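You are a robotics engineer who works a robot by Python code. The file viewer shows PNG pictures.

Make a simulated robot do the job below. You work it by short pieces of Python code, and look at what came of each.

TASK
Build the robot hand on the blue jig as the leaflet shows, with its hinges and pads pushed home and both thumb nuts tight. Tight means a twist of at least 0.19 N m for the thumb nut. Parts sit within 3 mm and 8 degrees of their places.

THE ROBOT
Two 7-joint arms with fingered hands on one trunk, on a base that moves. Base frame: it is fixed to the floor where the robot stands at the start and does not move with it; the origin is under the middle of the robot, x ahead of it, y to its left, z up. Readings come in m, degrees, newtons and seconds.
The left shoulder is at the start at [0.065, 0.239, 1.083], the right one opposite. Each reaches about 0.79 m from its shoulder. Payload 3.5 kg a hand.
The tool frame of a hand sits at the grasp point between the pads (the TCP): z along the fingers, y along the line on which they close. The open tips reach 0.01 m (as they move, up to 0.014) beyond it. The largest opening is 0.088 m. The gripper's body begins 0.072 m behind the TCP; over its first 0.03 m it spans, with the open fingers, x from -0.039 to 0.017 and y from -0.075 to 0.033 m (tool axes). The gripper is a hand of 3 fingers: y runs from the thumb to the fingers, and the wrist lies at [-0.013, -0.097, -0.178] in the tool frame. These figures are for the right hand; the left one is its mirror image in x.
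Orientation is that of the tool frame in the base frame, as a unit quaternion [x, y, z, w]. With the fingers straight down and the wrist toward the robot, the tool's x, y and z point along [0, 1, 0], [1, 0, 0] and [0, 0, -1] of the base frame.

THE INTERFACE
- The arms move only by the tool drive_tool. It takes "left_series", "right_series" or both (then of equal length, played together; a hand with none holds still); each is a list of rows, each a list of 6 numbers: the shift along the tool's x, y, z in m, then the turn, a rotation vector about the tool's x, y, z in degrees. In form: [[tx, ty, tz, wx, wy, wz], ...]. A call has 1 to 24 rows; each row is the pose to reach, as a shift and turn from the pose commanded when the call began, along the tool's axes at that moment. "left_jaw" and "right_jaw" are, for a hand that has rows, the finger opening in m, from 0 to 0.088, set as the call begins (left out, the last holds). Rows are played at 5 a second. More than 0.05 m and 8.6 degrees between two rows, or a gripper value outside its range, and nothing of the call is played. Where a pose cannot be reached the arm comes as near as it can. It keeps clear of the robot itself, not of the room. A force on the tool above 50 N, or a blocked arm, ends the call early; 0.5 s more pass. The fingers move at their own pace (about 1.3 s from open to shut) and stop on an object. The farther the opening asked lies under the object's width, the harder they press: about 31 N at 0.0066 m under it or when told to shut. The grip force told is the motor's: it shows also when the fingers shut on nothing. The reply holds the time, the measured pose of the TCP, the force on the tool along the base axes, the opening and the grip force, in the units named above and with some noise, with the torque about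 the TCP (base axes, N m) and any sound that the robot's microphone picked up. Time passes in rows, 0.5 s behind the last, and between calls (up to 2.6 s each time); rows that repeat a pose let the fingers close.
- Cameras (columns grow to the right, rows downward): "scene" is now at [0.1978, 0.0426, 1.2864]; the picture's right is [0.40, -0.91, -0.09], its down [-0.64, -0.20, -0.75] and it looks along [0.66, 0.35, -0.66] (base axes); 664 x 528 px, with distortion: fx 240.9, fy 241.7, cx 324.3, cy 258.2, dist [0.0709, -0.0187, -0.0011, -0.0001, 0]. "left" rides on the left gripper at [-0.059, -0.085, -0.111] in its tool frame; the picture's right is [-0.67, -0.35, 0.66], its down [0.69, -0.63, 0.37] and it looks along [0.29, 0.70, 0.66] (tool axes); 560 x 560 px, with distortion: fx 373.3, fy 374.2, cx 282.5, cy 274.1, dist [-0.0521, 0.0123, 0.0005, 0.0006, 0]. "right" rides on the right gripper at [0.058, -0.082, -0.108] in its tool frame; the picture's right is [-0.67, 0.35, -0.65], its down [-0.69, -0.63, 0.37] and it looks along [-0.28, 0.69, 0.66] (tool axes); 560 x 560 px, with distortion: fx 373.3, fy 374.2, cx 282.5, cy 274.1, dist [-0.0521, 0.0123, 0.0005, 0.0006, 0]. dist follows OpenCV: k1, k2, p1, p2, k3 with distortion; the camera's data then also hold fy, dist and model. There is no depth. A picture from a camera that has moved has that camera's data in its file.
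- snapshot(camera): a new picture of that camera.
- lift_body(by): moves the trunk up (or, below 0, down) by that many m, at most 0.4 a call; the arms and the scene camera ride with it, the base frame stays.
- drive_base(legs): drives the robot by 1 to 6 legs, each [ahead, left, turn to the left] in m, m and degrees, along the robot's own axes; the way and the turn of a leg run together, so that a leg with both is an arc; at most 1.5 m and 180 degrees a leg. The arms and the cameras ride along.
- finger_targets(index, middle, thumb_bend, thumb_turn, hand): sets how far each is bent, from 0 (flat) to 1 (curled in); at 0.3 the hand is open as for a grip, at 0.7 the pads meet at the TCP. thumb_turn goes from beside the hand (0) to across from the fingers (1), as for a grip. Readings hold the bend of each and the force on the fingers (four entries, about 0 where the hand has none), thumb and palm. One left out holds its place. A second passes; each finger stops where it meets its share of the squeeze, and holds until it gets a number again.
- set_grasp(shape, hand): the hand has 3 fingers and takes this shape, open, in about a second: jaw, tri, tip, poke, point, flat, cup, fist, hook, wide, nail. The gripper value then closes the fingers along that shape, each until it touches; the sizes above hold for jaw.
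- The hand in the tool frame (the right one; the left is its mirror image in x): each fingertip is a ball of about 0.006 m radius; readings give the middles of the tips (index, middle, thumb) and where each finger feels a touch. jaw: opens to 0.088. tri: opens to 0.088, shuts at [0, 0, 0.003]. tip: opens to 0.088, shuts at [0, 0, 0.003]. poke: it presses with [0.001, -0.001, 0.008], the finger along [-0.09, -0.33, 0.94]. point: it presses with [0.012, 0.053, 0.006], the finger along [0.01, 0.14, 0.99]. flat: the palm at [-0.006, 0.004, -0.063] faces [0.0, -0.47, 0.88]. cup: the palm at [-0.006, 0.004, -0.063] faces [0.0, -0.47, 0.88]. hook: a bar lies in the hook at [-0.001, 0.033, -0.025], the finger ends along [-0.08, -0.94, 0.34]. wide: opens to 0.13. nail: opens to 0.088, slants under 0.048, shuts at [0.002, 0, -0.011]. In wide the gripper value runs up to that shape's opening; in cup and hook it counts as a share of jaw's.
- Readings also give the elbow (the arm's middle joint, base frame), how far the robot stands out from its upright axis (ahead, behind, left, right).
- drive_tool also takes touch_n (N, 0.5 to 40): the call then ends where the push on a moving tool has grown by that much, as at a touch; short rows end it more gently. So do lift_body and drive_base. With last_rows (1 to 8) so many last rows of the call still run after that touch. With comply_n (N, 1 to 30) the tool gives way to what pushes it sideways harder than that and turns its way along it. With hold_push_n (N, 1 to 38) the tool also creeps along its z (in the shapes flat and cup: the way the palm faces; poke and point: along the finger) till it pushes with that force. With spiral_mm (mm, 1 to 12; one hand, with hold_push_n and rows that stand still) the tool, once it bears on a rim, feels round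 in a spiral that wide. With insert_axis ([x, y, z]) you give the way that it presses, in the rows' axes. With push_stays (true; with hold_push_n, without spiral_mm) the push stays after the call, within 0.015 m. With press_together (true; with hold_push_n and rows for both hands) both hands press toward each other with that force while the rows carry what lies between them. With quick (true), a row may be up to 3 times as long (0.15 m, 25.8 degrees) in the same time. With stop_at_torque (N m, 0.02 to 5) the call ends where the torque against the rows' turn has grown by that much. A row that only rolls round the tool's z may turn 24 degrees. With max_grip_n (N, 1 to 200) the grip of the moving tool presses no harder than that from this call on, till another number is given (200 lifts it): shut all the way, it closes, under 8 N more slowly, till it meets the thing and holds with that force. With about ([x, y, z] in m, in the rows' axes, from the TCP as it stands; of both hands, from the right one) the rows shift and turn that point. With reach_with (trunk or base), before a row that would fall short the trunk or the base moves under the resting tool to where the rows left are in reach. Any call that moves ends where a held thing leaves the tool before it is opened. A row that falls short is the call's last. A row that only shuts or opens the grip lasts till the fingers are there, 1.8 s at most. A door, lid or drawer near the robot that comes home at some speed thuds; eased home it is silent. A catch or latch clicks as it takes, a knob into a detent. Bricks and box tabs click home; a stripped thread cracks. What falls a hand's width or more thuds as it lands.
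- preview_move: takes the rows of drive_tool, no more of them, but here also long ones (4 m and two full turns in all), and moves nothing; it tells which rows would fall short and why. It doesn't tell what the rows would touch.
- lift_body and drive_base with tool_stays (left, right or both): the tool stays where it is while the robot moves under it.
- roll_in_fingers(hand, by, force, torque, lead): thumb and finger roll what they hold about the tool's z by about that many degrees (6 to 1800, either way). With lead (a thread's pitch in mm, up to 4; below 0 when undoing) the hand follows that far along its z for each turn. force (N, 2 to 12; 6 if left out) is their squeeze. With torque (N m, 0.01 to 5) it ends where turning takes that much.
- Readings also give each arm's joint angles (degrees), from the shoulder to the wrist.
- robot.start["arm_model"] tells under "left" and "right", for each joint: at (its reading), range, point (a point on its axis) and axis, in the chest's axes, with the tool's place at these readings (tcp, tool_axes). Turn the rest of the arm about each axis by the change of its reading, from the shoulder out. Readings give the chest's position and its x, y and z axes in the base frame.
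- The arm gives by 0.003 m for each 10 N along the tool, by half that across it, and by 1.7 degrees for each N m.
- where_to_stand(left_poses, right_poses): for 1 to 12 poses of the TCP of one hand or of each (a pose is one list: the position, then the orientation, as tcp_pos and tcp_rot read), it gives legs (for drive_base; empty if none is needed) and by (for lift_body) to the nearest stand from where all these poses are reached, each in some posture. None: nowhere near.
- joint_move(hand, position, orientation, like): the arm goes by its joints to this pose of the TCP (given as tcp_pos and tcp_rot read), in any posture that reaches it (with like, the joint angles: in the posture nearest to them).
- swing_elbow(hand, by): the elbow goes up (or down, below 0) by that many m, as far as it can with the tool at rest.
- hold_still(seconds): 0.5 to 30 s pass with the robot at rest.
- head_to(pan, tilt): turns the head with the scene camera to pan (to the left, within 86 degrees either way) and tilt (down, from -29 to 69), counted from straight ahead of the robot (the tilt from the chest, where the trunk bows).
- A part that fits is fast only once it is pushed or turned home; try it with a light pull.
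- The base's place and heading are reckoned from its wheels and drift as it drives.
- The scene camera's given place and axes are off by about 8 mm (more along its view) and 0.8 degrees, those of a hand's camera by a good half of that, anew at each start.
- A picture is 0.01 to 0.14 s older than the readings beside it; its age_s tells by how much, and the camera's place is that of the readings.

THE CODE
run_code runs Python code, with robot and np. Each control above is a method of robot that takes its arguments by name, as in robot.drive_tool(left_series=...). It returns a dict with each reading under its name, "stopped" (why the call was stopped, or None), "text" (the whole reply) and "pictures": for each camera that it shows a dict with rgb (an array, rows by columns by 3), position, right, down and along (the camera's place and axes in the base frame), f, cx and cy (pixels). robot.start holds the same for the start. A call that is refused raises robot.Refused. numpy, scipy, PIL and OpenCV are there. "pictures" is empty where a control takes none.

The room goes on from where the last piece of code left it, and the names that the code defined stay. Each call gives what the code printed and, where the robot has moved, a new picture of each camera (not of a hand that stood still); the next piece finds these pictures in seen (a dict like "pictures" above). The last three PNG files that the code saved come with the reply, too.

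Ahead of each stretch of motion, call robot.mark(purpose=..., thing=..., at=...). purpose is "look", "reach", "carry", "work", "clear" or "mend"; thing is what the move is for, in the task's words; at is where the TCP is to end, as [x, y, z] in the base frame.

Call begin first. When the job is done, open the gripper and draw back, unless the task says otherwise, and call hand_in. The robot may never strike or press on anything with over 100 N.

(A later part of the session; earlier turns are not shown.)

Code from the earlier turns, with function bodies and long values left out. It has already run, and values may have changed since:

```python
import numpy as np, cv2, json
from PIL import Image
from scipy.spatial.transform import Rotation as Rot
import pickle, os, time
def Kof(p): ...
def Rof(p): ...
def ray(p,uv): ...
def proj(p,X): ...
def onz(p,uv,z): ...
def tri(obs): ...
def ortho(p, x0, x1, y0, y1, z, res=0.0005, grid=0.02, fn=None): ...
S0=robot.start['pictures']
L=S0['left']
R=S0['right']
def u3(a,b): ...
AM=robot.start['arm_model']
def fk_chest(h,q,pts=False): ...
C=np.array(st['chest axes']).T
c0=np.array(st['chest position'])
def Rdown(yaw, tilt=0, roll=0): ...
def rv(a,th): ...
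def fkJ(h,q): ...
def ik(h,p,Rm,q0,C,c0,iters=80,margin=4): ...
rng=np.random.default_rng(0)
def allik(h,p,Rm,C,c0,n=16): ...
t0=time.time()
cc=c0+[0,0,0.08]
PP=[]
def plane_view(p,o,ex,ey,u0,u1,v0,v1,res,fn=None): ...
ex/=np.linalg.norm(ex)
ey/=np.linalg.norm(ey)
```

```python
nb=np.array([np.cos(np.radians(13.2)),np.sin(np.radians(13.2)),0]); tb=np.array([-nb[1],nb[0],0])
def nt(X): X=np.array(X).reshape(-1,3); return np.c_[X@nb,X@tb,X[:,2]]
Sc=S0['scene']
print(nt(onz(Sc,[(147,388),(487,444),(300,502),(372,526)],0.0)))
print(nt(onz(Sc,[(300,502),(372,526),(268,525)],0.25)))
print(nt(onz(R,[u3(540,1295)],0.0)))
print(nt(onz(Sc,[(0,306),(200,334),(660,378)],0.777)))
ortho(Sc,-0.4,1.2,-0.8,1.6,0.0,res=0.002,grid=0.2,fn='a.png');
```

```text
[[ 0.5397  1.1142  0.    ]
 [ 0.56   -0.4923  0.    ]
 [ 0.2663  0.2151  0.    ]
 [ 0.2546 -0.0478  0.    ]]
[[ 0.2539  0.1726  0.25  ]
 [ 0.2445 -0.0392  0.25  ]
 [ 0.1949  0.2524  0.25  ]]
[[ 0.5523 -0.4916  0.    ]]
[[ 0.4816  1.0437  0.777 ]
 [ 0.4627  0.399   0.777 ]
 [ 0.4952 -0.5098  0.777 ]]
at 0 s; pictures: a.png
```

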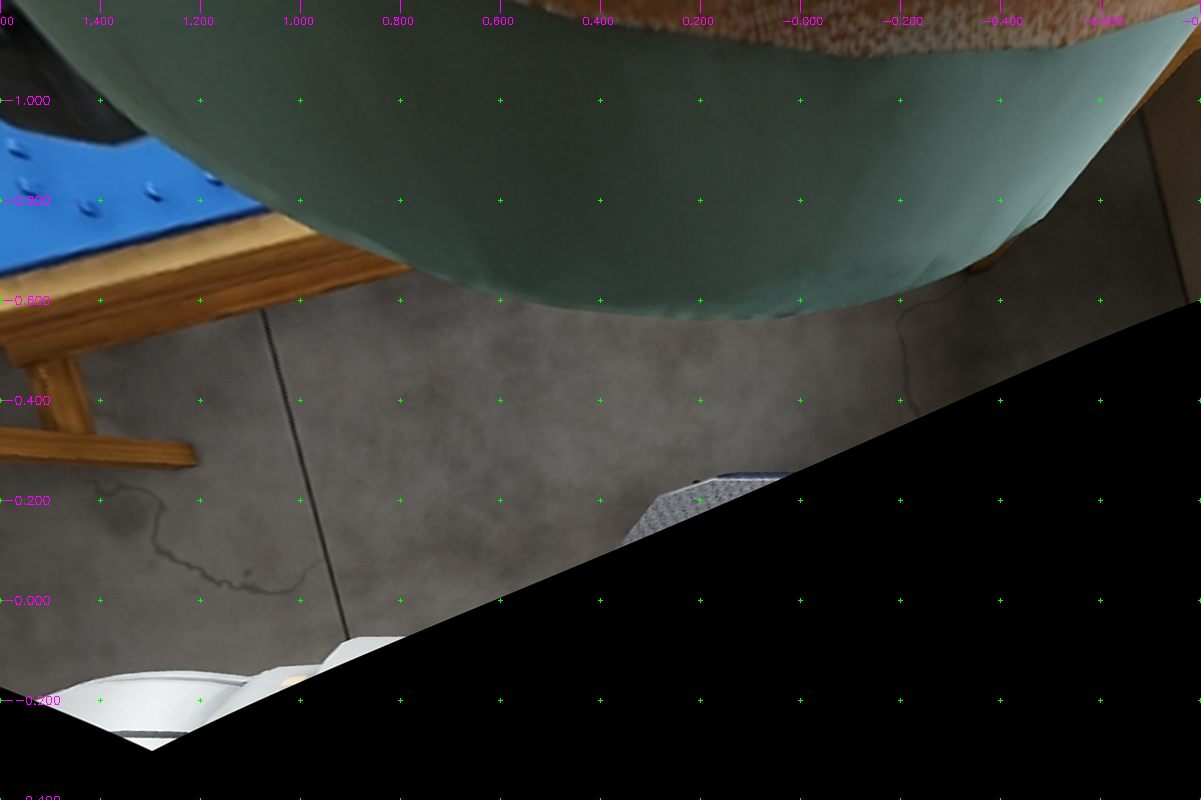

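```python
LOG=[]
def keep(r,tag):
    global cur
    cur=r
    LOG.append((tag,{k:v for k,v in r.items() if k!='pictures'}))
    return r
robot.mark(purpose='reach',thing='blue jig and parts',at=[0.38,0.58,1.09])
r=keep(robot.drive_base(legs=[[0.111,0.436,13.2]]),'drive')
print(r['text']); print(r['pictures'].keys())
```

```text
time: 2.8
left_tcp_pos: [0.3083, 0.9057, 1.0149]
left_tcp_rot: [0.623, 0.782, -0.001, -0.001]
left_wrist_force: [-0.7, 1.0, 0.1]
left_wrist_torque: [0.0, 0.02, 0.02]
left_width: 0.0876
left_grip_force: 0.0
left_shape: jaw
left_bend: [0.3, 0.3, 0.3, 0.97]
left_finger forces: [0.1, 0.0, 0.0, 0.1, 0.1, 0.1]
left_fingertips: [[-0.0045, 0.0485, 0.0016], [0.0091, 0.0506, 0.0034], [0.0004, -0.05, 0.0013]]
left_joint angles: [-32.7, 81.2, 71.1, 135.8, 117.5, -94.6, 60.9]
left_elbow: [-0.048, 0.9667, 1.0842]
right_tcp_pos: [0.3765, 0.5674, 1.0906]
right_tcp_rot: [0.623, 0.782, -0.001, -0.001]
right_wrist_force: [1.1, 0.4, 0.5]
right_wrist_torque: [0.0, 0.03, -0.01]
right_width: 0.0877
right_grip_force: 0.0
right_shape: jaw
right_bend: [0.3, 0.3, 0.3, 0.97]
right_finger forces: [0.1, 0.0, 0.0, 0.0, 0.1, 0.0]
right_fingertips: [[0.0047, 0.0487, 0.0016], [-0.009, 0.0501, 0.0026], [-0.0007, -0.0491, 0.0014]]
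right_joint angles: [141.2, 36.8, -73.9, 119.4, -121.1, 113.9, -103.7]
right_elbow: [0.4256, 0.2864, 1.3077]
trunk travel left (down, up): [-0.166, 0.289]
robot x, y, heading: [0.0575, 0.4389, 13.0]
stands out: [0.412, 0.234, 0.605, 0.304]
chest position: [0.0967, 0.4492, 1.0846]
chest axes: [[0.9505, 0.2194, -0.22], [-0.2249, 0.9744, 0.0], [0.2144, 0.0495, 0.9755]]
head pan, tilt: [23.9, 29.9]
dict_keys([])
at 3 s; pictures: scene, right, left
```

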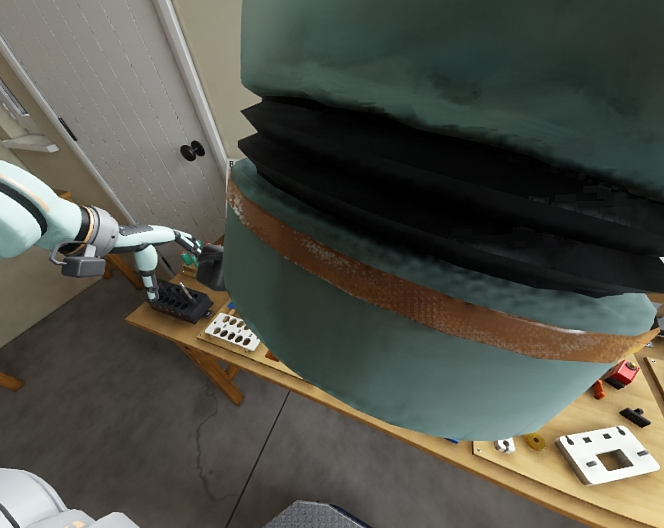

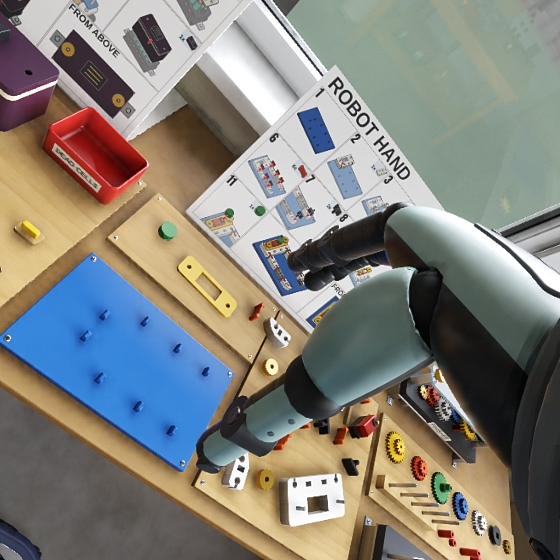

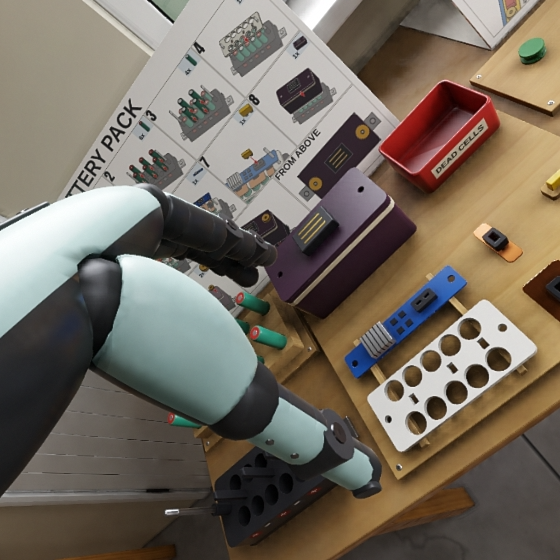

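```python
RW=Rot.from_euler('z',13.0,degrees=True).as_matrix(); OW=np.array([0.0575,0.4389,0])
def toW(X): return (np.array(X)-OW)@RW
def toB(X): return np.array(X)@RW.T+OW
def picW(p):
    q=dict(p); q['position']=toW(p['position'])
    for k in('right','down','along'): q[k]=np.array(p[k])@RW
    return q
def poseW(r,h): return toW(r[h+'_tcp_pos']),RW.T@Rot.from_quat(r[h+'_tcp_rot']).as_matrix()
rs=[robot.snapshot(camera='right') for i in range(6)]
print(rs[0].keys()); print(rs[0]['text'][:1500])
for r in rs:
    p=r['pictures']['right']; print(r.get('time'),r.get('right_tcp_pos'),r.get('right_tcp_rot'),p['position'],p['right'],p['along'],p['age_s'])
A=np.array([r['pictures']['right']['rgb'] for r in rs],float); print(A.std(0).mean(),A.mean((1,2,3)))
```

```text
dict_keys(['stopped', 'text', 'taken', 'pictures'])
taken
None None None [0.2847 0.6058 1.1978] [ 0.4918 -0.5746  0.6543] [ 0.7391 -0.1217 -0.6624] 0.022
None None None [0.2847 0.6058 1.1978] [ 0.4918 -0.5746  0.6543] [ 0.7391 -0.1217 -0.6624] 0.022
None None None [0.2847 0.6058 1.1978] [ 0.4918 -0.5746  0.6543] [ 0.7391 -0.1217 -0.6624] 0.022
None None None [0.2847 0.6058 1.1978] [ 0.4918 -0.5746  0.6543] [ 0.7391 -0.1217 -0.6624] 0.022
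None None None [0.2847 0.6058 1.1978] [ 0.4918 -0.5746  0.6543] [ 0.7391 -0.1217 -0.6624] 0.022
None None None [0.2847 0.6058 1.1978] [ 0.4918 -0.5746  0.6543] [ 0.7391 -0.1217 -0.6624] 0.022
4.062353901680139 [133.7776 124.7375 131.7352 125.1577 131.3962 135.0713]
at 3 s; pictures: none, as the robot has not moved
```

```python
PICS={}
def snap(cam,tag=None,n=6):
    ps=[robot.snapshot(camera=cam)['pictures'][cam] for i in range(n)]
    A=np.array([p['rgb'] for p in ps],np.float32)
    m=A.mean((1,2),keepdims=True); A=A*(m.mean(0)/m)
    p=picW(ps[-1]); p['rgb']=np.clip(A.mean(0),0,255).astype(np.uint8); p['cam']=cam
    if cam!='scene': p['tcp']=poseW(cur,cam); p['q']=cur[cam+'_joint angles']
    if tag: PICS[tag]=p
    return p
R1=snap('right','R1'); L1=snap('left','L1')
L0=picW(L); R0=picW(R); PICS['L0']=L0; PICS['R0']=R0
print(toW(PP))
o=np.array([0.650,-0.28,0.785]); ex=np.array([0,-1.,0]); a=np.radians(30); ey=np.array([np.sin(a),0,np.cos(a)])
plane_view(R1,o,ex,ey,-0.45,0.05,-0.04,0.33,0.0003,'a.png');
ortho(R1,0.28,0.68,-0.42,0.22,0.785,res=0.0004,grid=0.05,fn='b.png');
```

```text
[[ 0.6872 -0.2777  0.8434]
 [ 0.6521 -0.2788  0.7873]
 [ 0.6601 -0.1598  0.7798]]
at 3 s; pictures: a.png, b.png
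```

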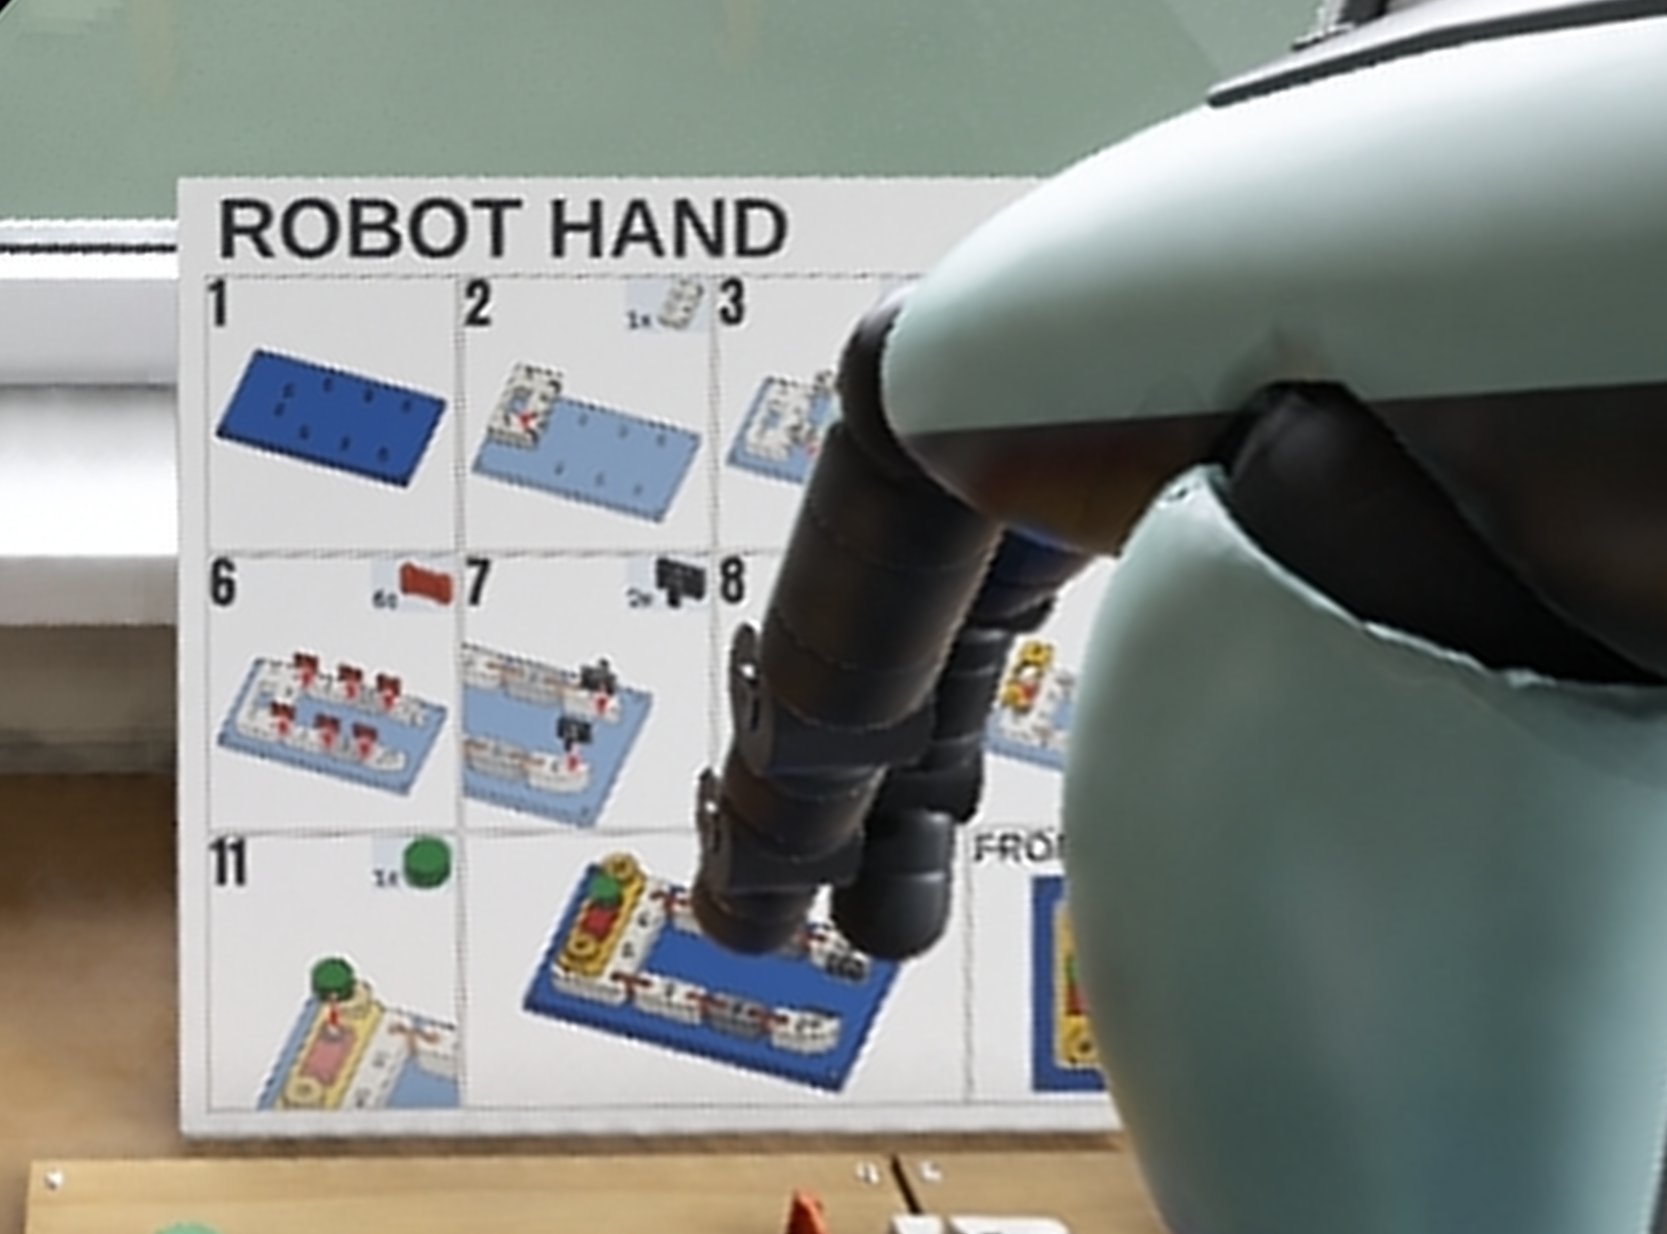

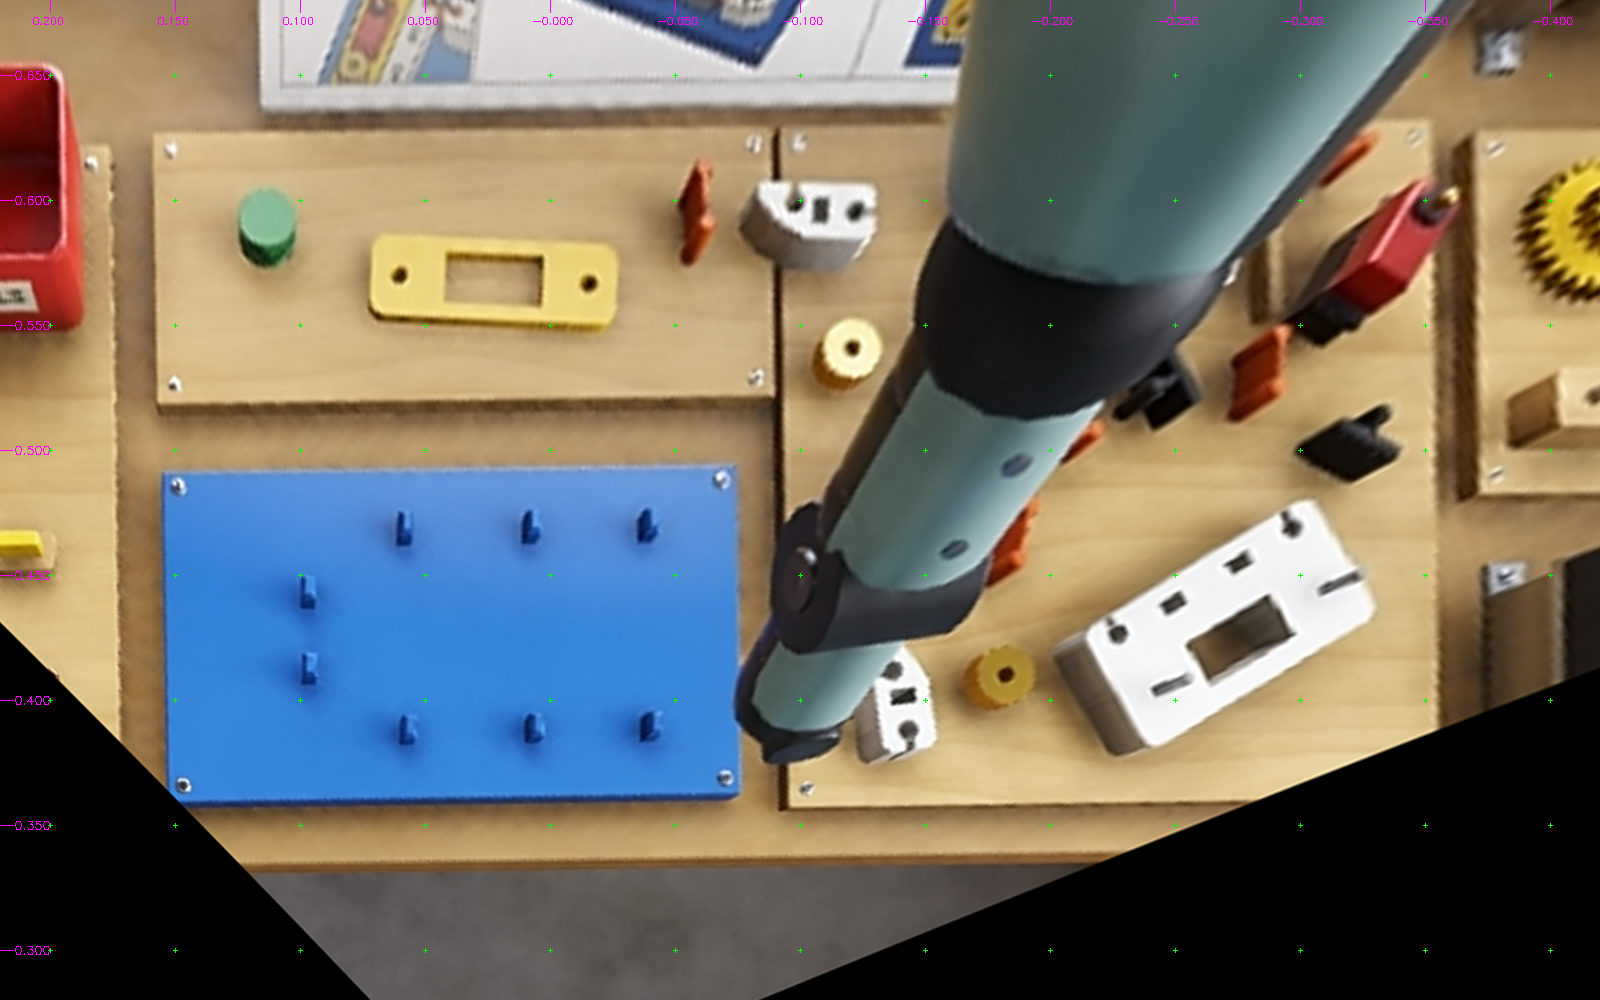

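```python
def chestW(r): return RW.T@np.array(r['chest axes']).T, toW(r['chest position'])
CW,cW=chestW(cur); print(CW,cW)
def ikbest(h,p,Rm,q0,C,c0,steps=25):
    rg=np.array(AM[h]['range'])
    q,ok,P=ik(h,p,Rm,q0,C,c0,60,margin=2)
    if not ok: return q,False,P
    def cost(q,P):
        m=np.minimum(q-rg[:,0],rg[:,1]-q); return np.sum(np.exp(-m/18))+np.exp(-(P[3][2]-0.87)/0.025)*0.5
    c=cost(q,P)
    for i in range(steps):
        J=fkJ(h,q)[2]; n=np.linalg.svd(J)[2][-1]; best=None
        for s in(-5,5):
            q2,ok2,P2=ik(h,p,Rm,q+s*n,C,c0,15,margin=2)
            if ok2 and cost(q2,P2)<c-1e-4: c=cost(q2,P2); best=(q2,P2)
        if best is None: break
        q,P=best
    return q,True,P
qN=np.array([31,42,-18,97,69,-74,17.])
for pos in [(0.425,-0.268),(0.425,0.11),(0.468,-0.04),(0.388,-0.04),(0.388,0.06),(0.59,-0.1),(0.6,-0.3)]:
    p=[*pos,0.80]; q,ok,P=ikbest('right',p,Rdown(40),qN,CW,cW); print(pos,ok,q.round(0))
    for sgn in(-1,1):
        qq=q.copy();last=None
        for y in range(40,40+sgn*220,sgn*10):
            q2,ok,P2=ikbest('right',p,Rdown(y),qq,CW,cW,4)
            if not ok:break
            qq=q2;last=(y,qq.round(0),P2[3].round(2))
        print('    ',last)
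```

```text
[[ 0.9755  0.0001  0.22  ]
 [-0.      1.      0.    ]
 [-0.22    0.      0.9755]] [0.0405 0.0012 1.0846]
(0.425, -0.268) True [ 16.  74. -16. 128.  82. -63.  24.]
     (-40, array([  48.,   68.,  -52.,  137.,   81., -133.,  159.]), array([ 0.24, -0.48,  0.99]))
     (250, array([  94.,   61.,  -98.,  114.,  130., -125., -132.]), array([ 0.35, -0.41,  1.11]))
(0.425, 0.11) True [ 84.  23. -79. 108.  62. -85.  92.]
     (-60, array([ 141.,  -17., -131.,   70.,  154.,  -81.,  170.]), array([ 0.28, -0.  ,  1.18]))
     (250, array([ 104.,  -12.,  -91.,   40.,  157., -145., -119.]), array([ 0.34, -0.05,  1.05]))
(0.468, -0.04) True [ 71.  49. -69. 120.  63. -74.  71.]
     (-70, array([ 141.,   -1., -142.,   93.,  144.,  -64.,  170.]), array([ 0.32, -0.07,  1.22]))
     (250, array([ 104.,   19.,  -99.,   76.,  148., -128., -128.]), array([ 0.4 , -0.19,  1.09]))
(0.388, -0.04) True [ 66.  49. -70. 135.  59. -87.  86.]
     (0, array([  76.,   37.,  -80.,  133.,   77., -130.,  153.]), array([ 0.37, -0.33,  0.98]))
     (250, array([ 106.,   21., -100.,   95.,  148., -121., -117.]), array([ 0.4, -0.2,  1.1]))
(0.388, 0.06) True [ 78.  31. -78. 122.  61. -92.  97.]
     (0, array([  89.,   19.,  -86.,  116.,   83., -125.,  159.]), array([ 0.39, -0.22,  1.02]))
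     (250, array([ 106.,    3.,  -94.,   72.,  155., -132., -113.]), array([ 0.38, -0.11,  1.08]))
(0.59, -0.1) True [ 70.  49. -60.  94.  78. -62.  37.]
     (-90, array([ 119.,   10., -139.,   57.,  151.,  -92.,  170.]), array([ 0.39, -0.14,  1.14]))
     (140, array([  86.,   15.,  -36.,   19.,  131., -134.,  -72.]), array([ 0.39, -0.21,  1.02]))
(0.6, -0.3) True [ 50.  62. -35.  85.  99. -66.  -0.]
     (-110, array([ 114.,   33., -142.,   61.,  147.,  -91.,  170.]), array([ 0.4 , -0.27,  1.15]))
     (120, array([  78.,   35.,  -25.,   21.,  130., -138.,  -70.]), array([ 0.38, -0.33,  1.01]))
at 3 s; pictures: none, as the robot has not moved
```

```python
rg=np.array(AM['right']['range'])
tests=[(0.388,0.06,0.81,0),(0.388,-0.04,0.81,0),(0.388,0.06,0.87,0),(0.425,0.11,0.80,0),(0.468,-0.04,0.81,180),(0.388,0.06,0.81,180),(0.6,-0.3,0.81,30),(0.56,-0.315,0.81,62),(0.59,-0.1,0.8,0),(0.395,-0.14,0.8,90),(0.585,0.113,0.8,45),(0.565,0.02,0.79,0),(0.59,-0.06,0.8,80),(0.43,0.11,0.82,90)]
for dz,pitch,dx in[(0,12.7,0),(0.1,6,-0.02),(0.16,0,-0.04)]:
    Cc=Rot.from_euler('y',pitch,degrees=True).as_matrix(); cc=cW+[dx,0,dz]; print(dz)
    for x,y,z,yaw in tests:
        q,ok,P=ikbest('right',[x,y,z],Rdown(60),qN,Cc,cc,10)
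        for yy in np.linspace(60,yaw,6): q,ok,P=ikbest('right',[x,y,z],Rdown(yy),q,Cc,cc,5)
        print('  ',(x,y,z,yaw),ok,q.round(0),round(np.minimum(q-rg[:,0],rg[:,1]-q).min()),P[3].round(2))
```

```text
0
   (0.388, 0.06, 0.81, 0) True [  96.   20.  -89.  117.   85. -120.  161.] 11 [ 0.4  -0.21  1.05]
   (0.388, -0.04, 0.81, 0) True [  80.   38.  -82.  134.   80. -128.  155.] 10 [ 0.38 -0.33  1.01]
   (0.388, 0.06, 0.87, 0) True [ 116.   23.  -94.  120.   94. -104.  160.] 12 [ 0.39 -0.19  1.17]
   (0.425, 0.11, 0.8, 0) True [  88.   12.  -81.  101.   79. -120.  147.] 25 [ 0.39 -0.18  1.  ]
   (0.468, -0.04, 0.81, 180) True [  88.   26.  -73.   68.  157. -128.  -73.] 7 [ 0.4  -0.26  1.03]
   (0.388, 0.06, 0.81, 180) True [  87.   14.  -71.   74.  150. -120.  -62.] 14 [ 0.39 -0.2   1.01]
   (0.6, -0.3, 0.81, 30) True [ 50.  64. -34.  90.  90. -65.  16.] 54 [ 0.26 -0.47  0.98]
   (0.56, -0.315, 0.81, 62) True [ 45.  62. -24.  84. 116. -82. -23.] 48 [ 0.25 -0.47  0.97]
   (0.59, -0.1, 0.8, 0) True [ 75.  45. -67.  98.  64. -88. 100.] 46 [ 0.36 -0.37  1.  ]
   (0.395, -0.14, 0.8, 90) True [ 48.  65. -45. 123. 107. -70. -13.] 21 [ 0.25 -0.48  0.98]
   (0.585, 0.113, 0.8, 45) True [ 87.  18. -72.  69.  74. -60.  45.] 41 [ 0.39 -0.22  1.01]
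   (0.565, 0.02, 0.79, 0) True [ 82.  27. -73.  90.  65. -96. 113.] 50 [ 0.39 -0.27  1.  ]
   (0.59, -0.06, 0.8, 80) True [ 71.  37. -50.  73. 109. -76. -20.] 55 [ 0.36 -0.34  0.97]
   (0.43, 0.11, 0.82, 90) True [ 82.  27. -70.  97.  95. -63.  10.] 47 [ 0.39 -0.27  1.  ]
0.1
   (0.388, 0.06, 0.81, 0) True [  47.   11.  -71.  103.   47. -121.  127.] 34 [ 0.28 -0.24  0.96]
   (0.388, -0.04, 0.81, 0) True [  39.   28.  -67.  119.   44. -117.  119.] 25 [ 0.25 -0.34  0.96]
   (0.388, 0.06, 0.87, 0) True [  61.   14.  -74.  110.   67. -131.  142.] 30 [ 0.33 -0.24  1.02]
   (0.425, 0.11, 0.8, 0) True [  57.    4.  -74.   86.   47. -109.  124.] 27 [ 0.3  -0.19  0.99]
   (0.468, -0.04, 0.81, 180) True [  71.   10.  -64.   42.  138. -132.  -87.] 26 [ 0.35 -0.2   1.06]
   (0.388, 0.06, 0.81, 180) True [  70.    2.  -68.   53.  135. -121.  -76.] 25 [ 0.33 -0.16  1.05]
   (0.6, -0.3, 0.81, 30) True [ 44.  52. -43.  73.  85. -51.   2.] 71 [ 0.25 -0.44  1.05]
   (0.56, -0.315, 0.81, 62) True [ 38.  46. -23.  66. 107. -79. -38.] 57 [ 0.24 -0.43  1.02]
   (0.59, -0.1, 0.8, 0) True [ 58.  32. -65.  81.  47. -75.  89.] 55 [ 0.32 -0.33  1.04]
   (0.395, -0.14, 0.8, 90) True [ 38.  54. -54. 107. 100. -63. -29.] 37 [ 0.22 -0.45  1.03]
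   (0.585, 0.113, 0.8, 45) True [ 74.   5. -76.  44.  74. -43.  26.] 28 [ 0.35 -0.17  1.07]
   (0.565, 0.02, 0.79, 0) True [ 63.  15. -71.  71.  46. -81. 100.] 38 [ 0.33 -0.24  1.03]
   (0.59, -0.06, 0.8, 80) True [ 60.  22. -47.  49. 105. -71. -41.] 45 [ 0.33 -0.28  1.03]
   (0.43, 0.11, 0.82, 90) True [ 65.  18. -72.  81.  89. -56.  -6.] 41 [ 0.34 -0.25  1.04]
0.16
   (0.388, 0.06, 0.81, 0) True [  36.    7.  -72.   90.   32. -103.  114.] 30 [ 0.23 -0.23  1.01]
   (0.388, -0.04, 0.81, 0) True [ 28.  23. -66. 105.  29. -99. 106.] 39 [ 0.2  -0.32  1.  ]
   (0.388, 0.06, 0.87, 0) True [  42.    9.  -71.   99.   44. -116.  121.] 32 [ 0.26 -0.24  1.03]
   (0.425, 0.11, 0.8, 0) True [ 49.  -1. -79.  70.  37. -92. 117.] 22 [ 0.27 -0.17  1.05]
   (0.468, -0.04, 0.81, 180) False [  67.   -9.  -34.    4.   93. -119. -118.] 2 [ 0.31 -0.15  1.11]
   (0.388, 0.06, 0.81, 180) False [  66.  -17.  -67.   11.  125. -115. -104.] 6 [ 0.27 -0.08  1.12]
   (0.6, -0.3, 0.81, 30) False [ 57.  23. -20.   4.  94. -55. -52.] 2 [ 0.32 -0.3   1.13]
   (0.56, -0.315, 0.81, 62) True [ 38.  33. -18.  43. 100. -78. -55.] 41 [ 0.25 -0.37  1.07]
   (0.59, -0.1, 0.8, 0) True [ 51.  23. -67.  62.  40. -60.  81.] 46 [ 0.3  -0.29  1.08]
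   (0.395, -0.14, 0.8, 90) True [ 31.  45. -57.  92. 100. -60. -41.] 52 [ 0.21 -0.42  1.06]
   (0.585, 0.113, 0.8, 45) False [ 65. -10. -84.  16.  96. -29.  -4.] 13 [ 0.27 -0.08  1.12]
   (0.565, 0.02, 0.79, 0) True [ 56.   5. -74.  48.  39. -62.  91.] 28 [ 0.3  -0.2   1.08]
   (0.59, -0.06, 0.8, 80) False [ 63.   3. -49.   4. 119. -65. -74.] 2 [ 0.32 -0.21  1.11]
   (0.43, 0.11, 0.82, 90) True [ 55.  10. -73.  64.  93. -52. -23.] 33 [ 0.3  -0.22  1.08]
at 3 s; pictures: none, as the robot has not moved
```

```python
robot.mark(purpose='reach',thing='palm',at=list(toB([0.425,-0.268,0.9])))
r=keep(robot.lift_body(by=0.09),'lift')
CW,cW=chestW(cur); print(CW,cW,poseW(cur,'right'),poseW(cur,'left'))
for x,y,z,yaw in tests+[(0.425,-0.268,0.88,118)]:
    q,ok,P=ikbest('right',[x,y,z],Rdown(60),qN,CW,cW,10)
    for yy in np.linspace(60,yaw,6): q,ok,P=ikbest('right',[x,y,z],Rdown(yy),q,CW,cW,5)
    print('  ',(x,y,z,yaw),ok,q.round(0),round(np.minimum(q-rg[:,0],rg[:,1]-q).min()),P[3].round(2))
qT=q
q0=np.array(cur['right_joint angles'])
for s in np.linspace(0,1,11):
    T,A,J,P=fkJ('right',q0+(qT-q0)*s); print(round(s,1),(CW@T+cW).round(2),(CW@A)[:,2].round(2))
```

```text
[[ 0.9942  0.0003  0.1082]
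 [-0.0006  1.      0.0019]
 [-0.1082 -0.002   0.9941]] [0.0065 0.0022 1.1796] (array([0.342 , 0.0559, 1.1789]), array([[ 0.0015,  1.    , -0.0019],
       [ 1.    , -0.0015, -0.0041],
       [-0.0041, -0.0019, -1.    ]])) (array([0.3512, 0.4026, 1.1028]), array([[ 0.0015,  1.    , -0.0016],
       [ 1.    , -0.0015, -0.0012],
       [-0.0012, -0.0016, -1.    ]]))
   (0.388, 0.06, 0.81, 0) True [  51.   12.  -72.  102.   49. -119.  126.] 35 [ 0.27 -0.24  0.97]
   (0.388, -0.04, 0.81, 0) True [  43.   29.  -67.  117.   46. -115.  120.] 27 [ 0.25 -0.34  0.97]
   (0.388, 0.06, 0.87, 0) True [  64.   15.  -74.  109.   68. -128.  140.] 32 [ 0.32 -0.24  1.03]
   (0.425, 0.11, 0.8, 0) True [  60.    4.  -75.   84.   49. -107.  123.] 27 [ 0.3  -0.19  1.  ]
   (0.468, -0.04, 0.81, 180) True [  73.    7.  -61.   34.  137. -134.  -90.] 27 [ 0.33 -0.18  1.07]
   (0.388, 0.06, 0.81, 180) True [  71.    1.  -66.   48.  135. -124.  -77.] 24 [ 0.32 -0.15  1.05]
   (0.6, -0.3, 0.81, 30) True [ 47.  51. -44.  69.  87. -52.  -1.] 67 [ 0.25 -0.43  1.05]
   (0.56, -0.315, 0.81, 62) True [ 40.  43. -20.  62. 105. -83. -39.] 59 [ 0.24 -0.41  1.01]
   (0.59, -0.1, 0.8, 0) True [ 59.  31. -64.  77.  48. -73.  86.] 54 [ 0.31 -0.33  1.04]
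   (0.395, -0.14, 0.8, 90) True [ 39.  53. -53. 105. 102. -64. -30.] 39 [ 0.22 -0.45  1.03]
   (0.585, 0.113, 0.8, 45) True [ 75.   2. -73.  37.  78. -43.  19.] 25 [ 0.33 -0.15  1.07]
   (0.565, 0.02, 0.79, 0) True [ 67.  15. -74.  67.  49. -77.  99.] 38 [ 0.33 -0.23  1.04]
   (0.59, -0.06, 0.8, 80) True [ 63.  20. -46.  42. 106. -72. -44.] 40 [ 0.33 -0.26  1.04]
   (0.43, 0.11, 0.82, 90) True [ 68.  18. -73.  78.  93. -55.  -9.] 41 [ 0.33 -0.25  1.05]
   (0.425, -0.268, 0.88, 118) True [  42.   59.  -36.   90.  139. -109.  -53.] 25 [ 0.22 -0.47  1.06]
0.0 [0.34 0.05 1.18] [ 0. -0. -1.]
0.1 [0.28 0.1  1.17] [-0.46  0.27 -0.84]
0.2 [0.26 0.14 1.21] [-0.73  0.56 -0.39]
0.3 [0.29 0.17 1.29] [-0.63  0.75  0.18]
0.4 [0.39 0.15 1.35] [-0.19  0.76  0.62]
0.5 [0.53 0.08 1.34] [0.41 0.58 0.7 ]
0.6 [ 0.63 -0.01  1.25] [0.86 0.3  0.41]
0.7 [ 0.66 -0.1   1.12] [ 0.99  0.03 -0.1 ]
0.8 [ 0.61 -0.18  0.99] [ 0.79 -0.11 -0.6 ]
0.9 [ 0.52 -0.23  0.91] [ 0.4  -0.11 -0.91]
1.0 [ 0.43 -0.27  0.88] [-0.  0. -1.]
at 4 s; pictures: scene, right, left
```

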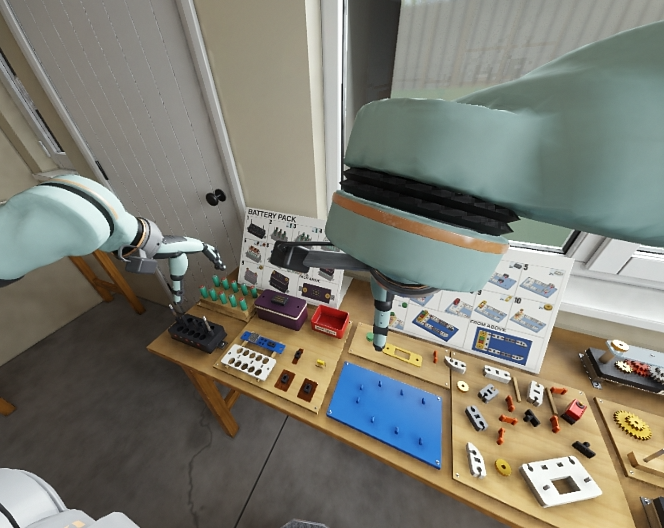

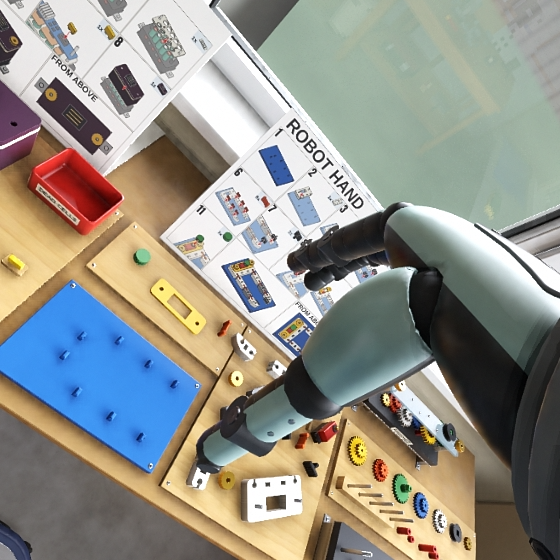

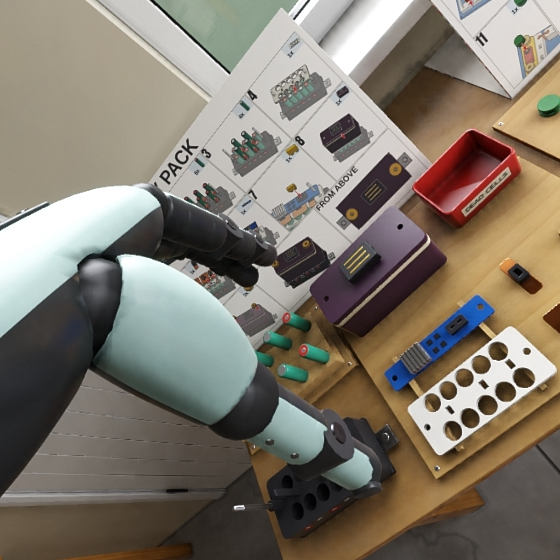

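```python
R2=snap('right','R2'); L2=snap('left','L2'); S2=snap('scene','S2')
def quatB(Rm): return Rot.from_matrix(RW@Rm).as_quat().tolist()
pT=[0.425,-0.268,0.89]
try:
    r=keep(robot.joint_move(hand='right',position=toB(pT).tolist(),orientation=quatB(Rdown(118)),like=[float(a) for a in qT]),'jm')
    print(r['text'])
except robot.Refused as e: print('refused',e)
```

```text
time: 9.9
left_tcp_pos: [0.3081, 0.9082, 1.1038]
left_tcp_rot: [0.623, 0.782, -0.001, 0.0]
left_wrist_force: [0.0, -0.6, -0.5]
left_wrist_torque: [0.02, 0.02, -0.02]
left_width: 0.0876
left_grip_force: 0.1
left_shape: jaw
left_bend: [0.3, 0.3, 0.3, 0.97]
left_finger forces: [0.0, 0.1, 0.0, 0.0, 0.1, 0.0]
left_fingertips: [[-0.0045, 0.0485, 0.0016], [0.0091, 0.0506, 0.0034], [0.0004, -0.05, 0.0013]]
left_joint angles: [-31.3, 87.6, 58.2, 130.9, 112.2, -88.8, 59.5]
left_elbow: [-0.0593, 0.9673, 1.1982]
right_tcp_pos: [0.5323, 0.2758, 0.8892]
right_tcp_rot: [-0.351, 0.937, -0.001, 0.0]
right_wrist_force: [-0.1, 0.0, 1.2]
right_wrist_torque: [0.0, 0.0, 0.0]
right_width: 0.0879
right_grip_force: 0.1
right_shape: jaw
right_bend: [0.3, 0.3, 0.3, 0.97]
right_finger forces: [0.1, 0.0, 0.0, 0.1, 0.0, 0.1]
right_fingertips: [[0.0047, 0.0487, 0.0016], [-0.009, 0.0501, 0.0026], [-0.0007, -0.0491, 0.0014]]
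right_joint angles: [43.1, 61.1, -37.2, 91.9, 141.1, -108.3, -52.3]
right_elbow: [0.3784, 0.0293, 1.0735]
trunk travel left (down, up): [-0.256, 0.199]
robot x, y, heading: [0.0575, 0.4387, 13.0]
stands out: [0.541, 0.233, 0.608, 0.545]
chest position: [0.0631, 0.4413, 1.1789]
chest axes: [[0.9687, 0.2233, -0.1084], [-0.2246, 0.9744, -0.0004], [0.1055, 0.0247, 0.9941]]
head pan, tilt: [23.9, 29.9]
at 10 s; pictures: scene, right
```

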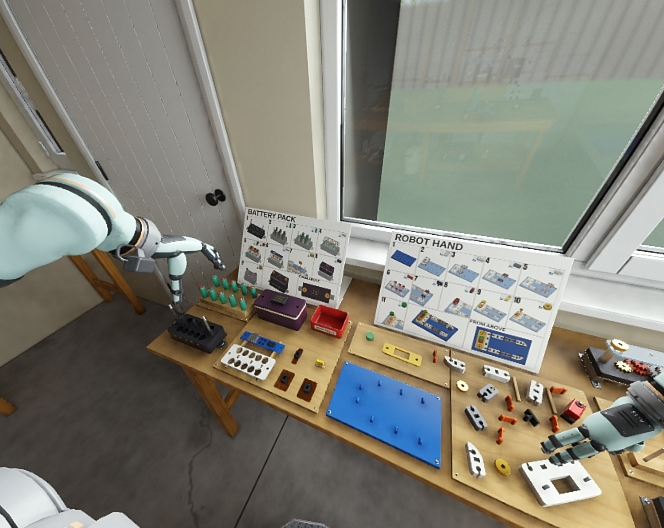

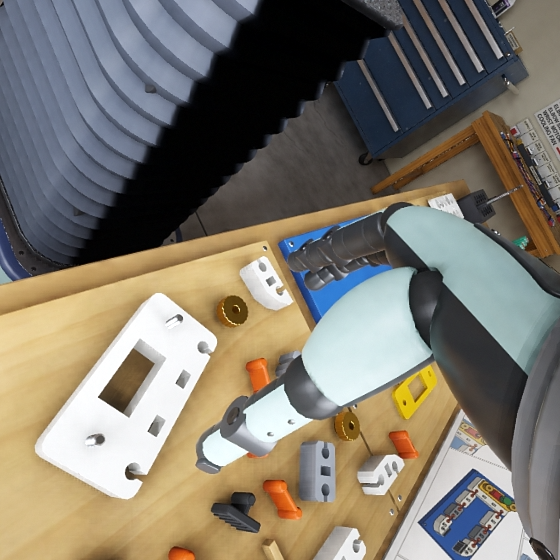

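```python
S3=snap('scene','S3')
robot.mark(purpose='look',thing='blue jig and parts',at=list(toB(pT)))
r=keep(robot.head_to(pan=-15,tilt=52),'head')
R3=snap('right','R3',10); S4=snap('scene','S4',10)
def crop(p,u0,v0,u1,v1,s,fn=None,pts=None,grid=0):
    im=cv2.resize(p['rgb'][v0:v1,u0:u1],None,fx=s,fy=s,interpolation=cv2.INTER_CUBIC)
    if grid:
        for u in range((u0//grid+1)*grid,u1,grid):
            c=int((u-u0+.5)*s); cv2.line(im,(c,0),(c,8),(255,0,255),1); cv2.putText(im,str(u),(c-12,20),0,0.4,(255,0,255),1)
        for v in range((v0//grid+1)*grid,v1,grid):
            c=int((v-v0+.5)*s); cv2.line(im,(0,c),(8,c),(255,0,255),1); cv2.putText(im,str(v),(10,c+4),0,0.4,(255,0,255),1)
    if pts is not None:
        for u,v in np.array(pts).reshape(-1,2): cv2.drawMarker(im,(int(round((u-u0+.5)*s-.5)),int(round((v-v0+.5)*s-.5))),(0,255,0),cv2.MARKER_CROSS,9,1)
    if fn: Image.fromarray(im).save(fn)
    return im
crop(R3,20,220,460,560,4,'a.png');
```

```text
at 11 s; pictures: scene, a.png
```

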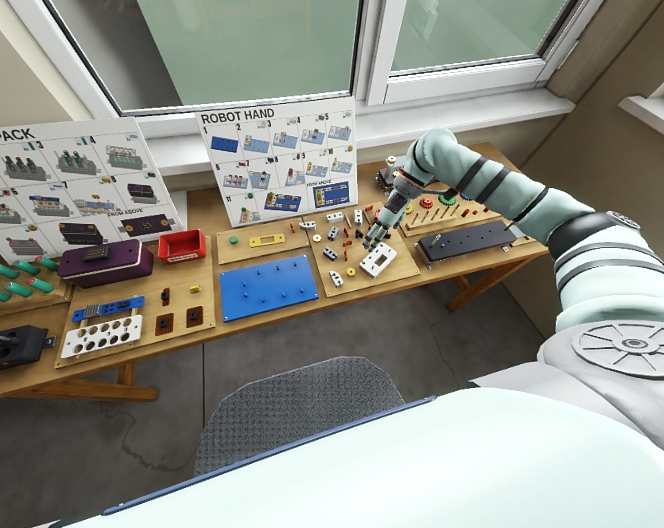

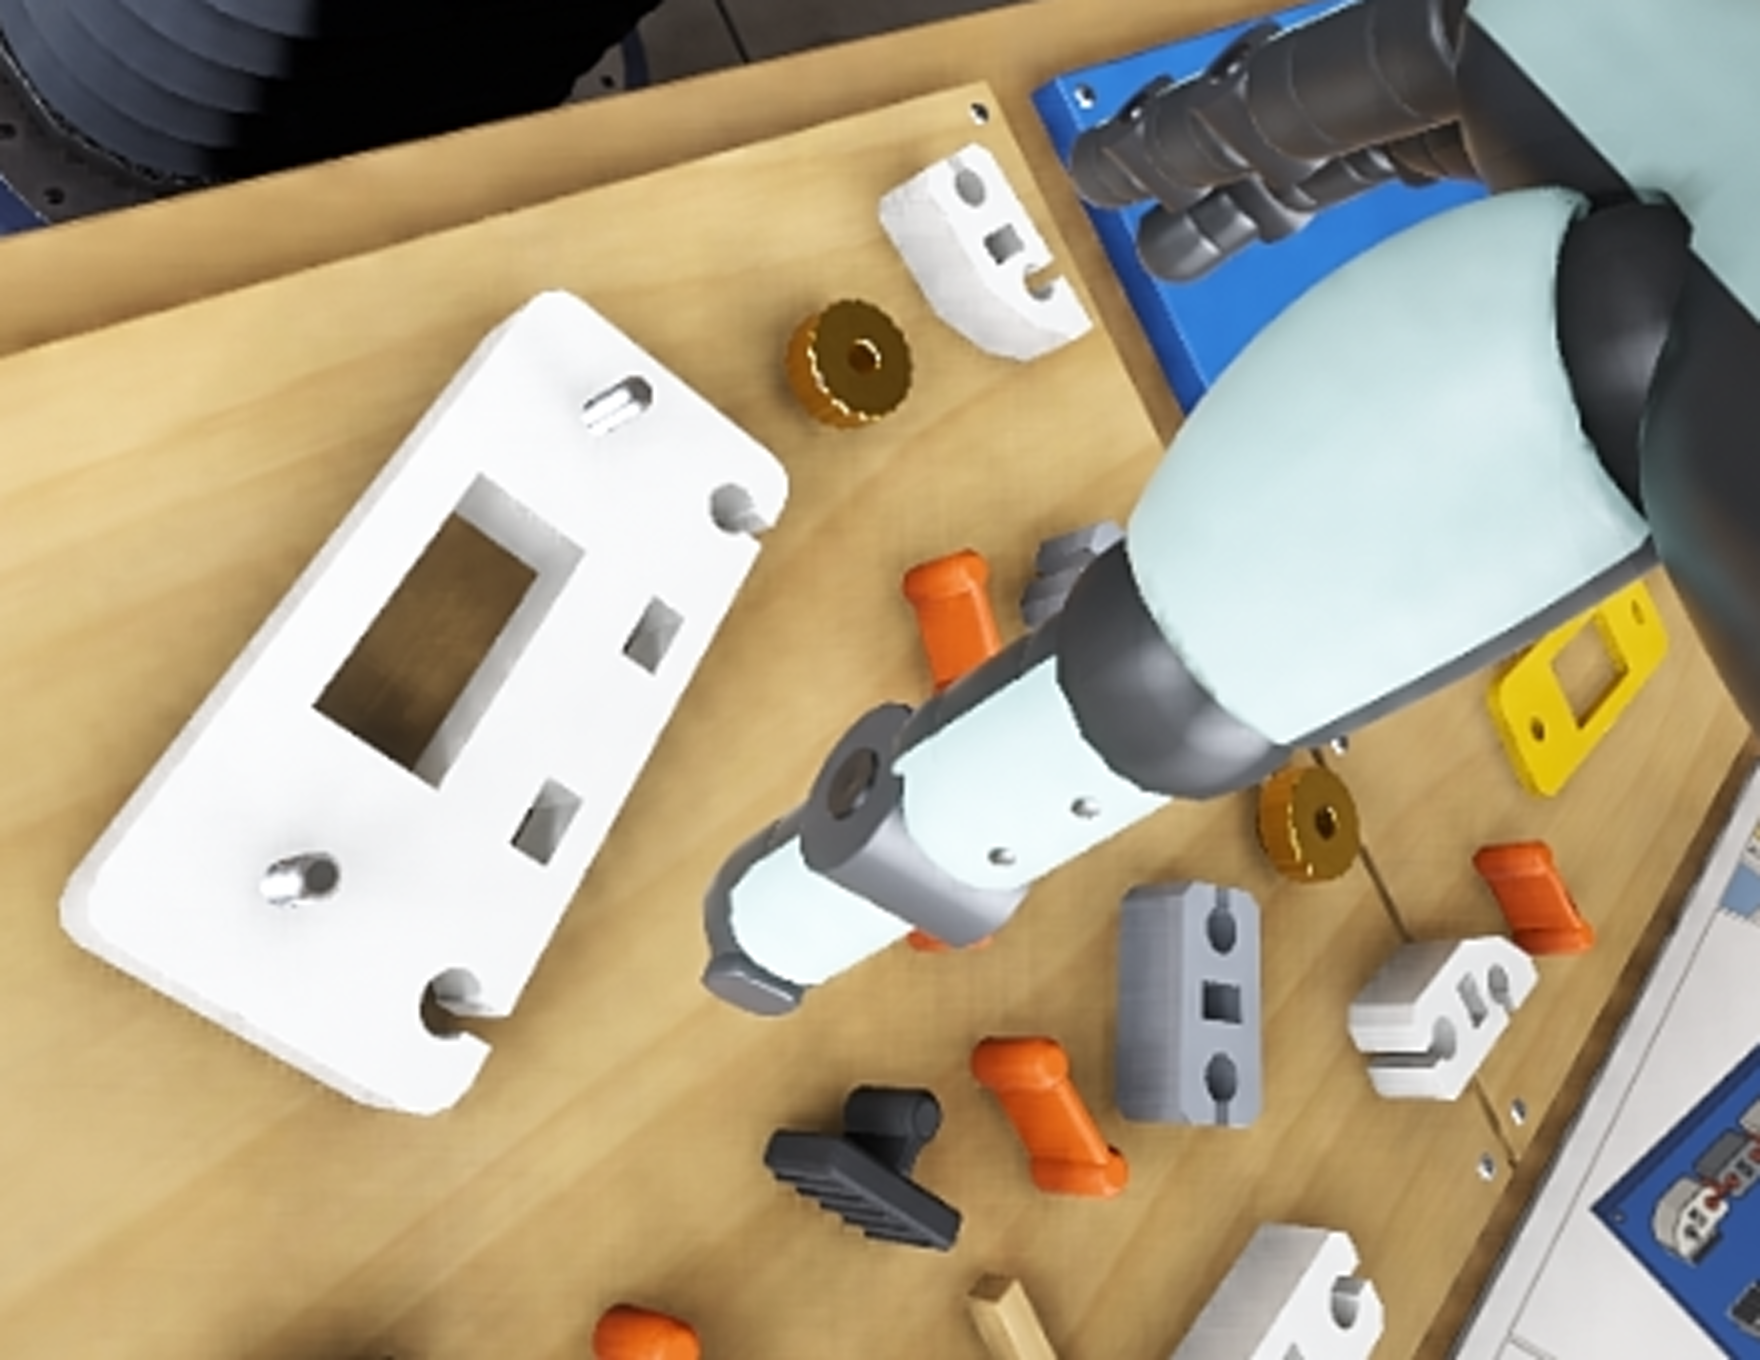

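```python
crop(R1,170,320,410,540,7,'a.png');
crop(R2,140,300,380,530,7,'b.png');
crop(R1,0,190,250,480,6,'c.png');
```

```text
at 11 s; pictures: a.png, b.png, c.png
```

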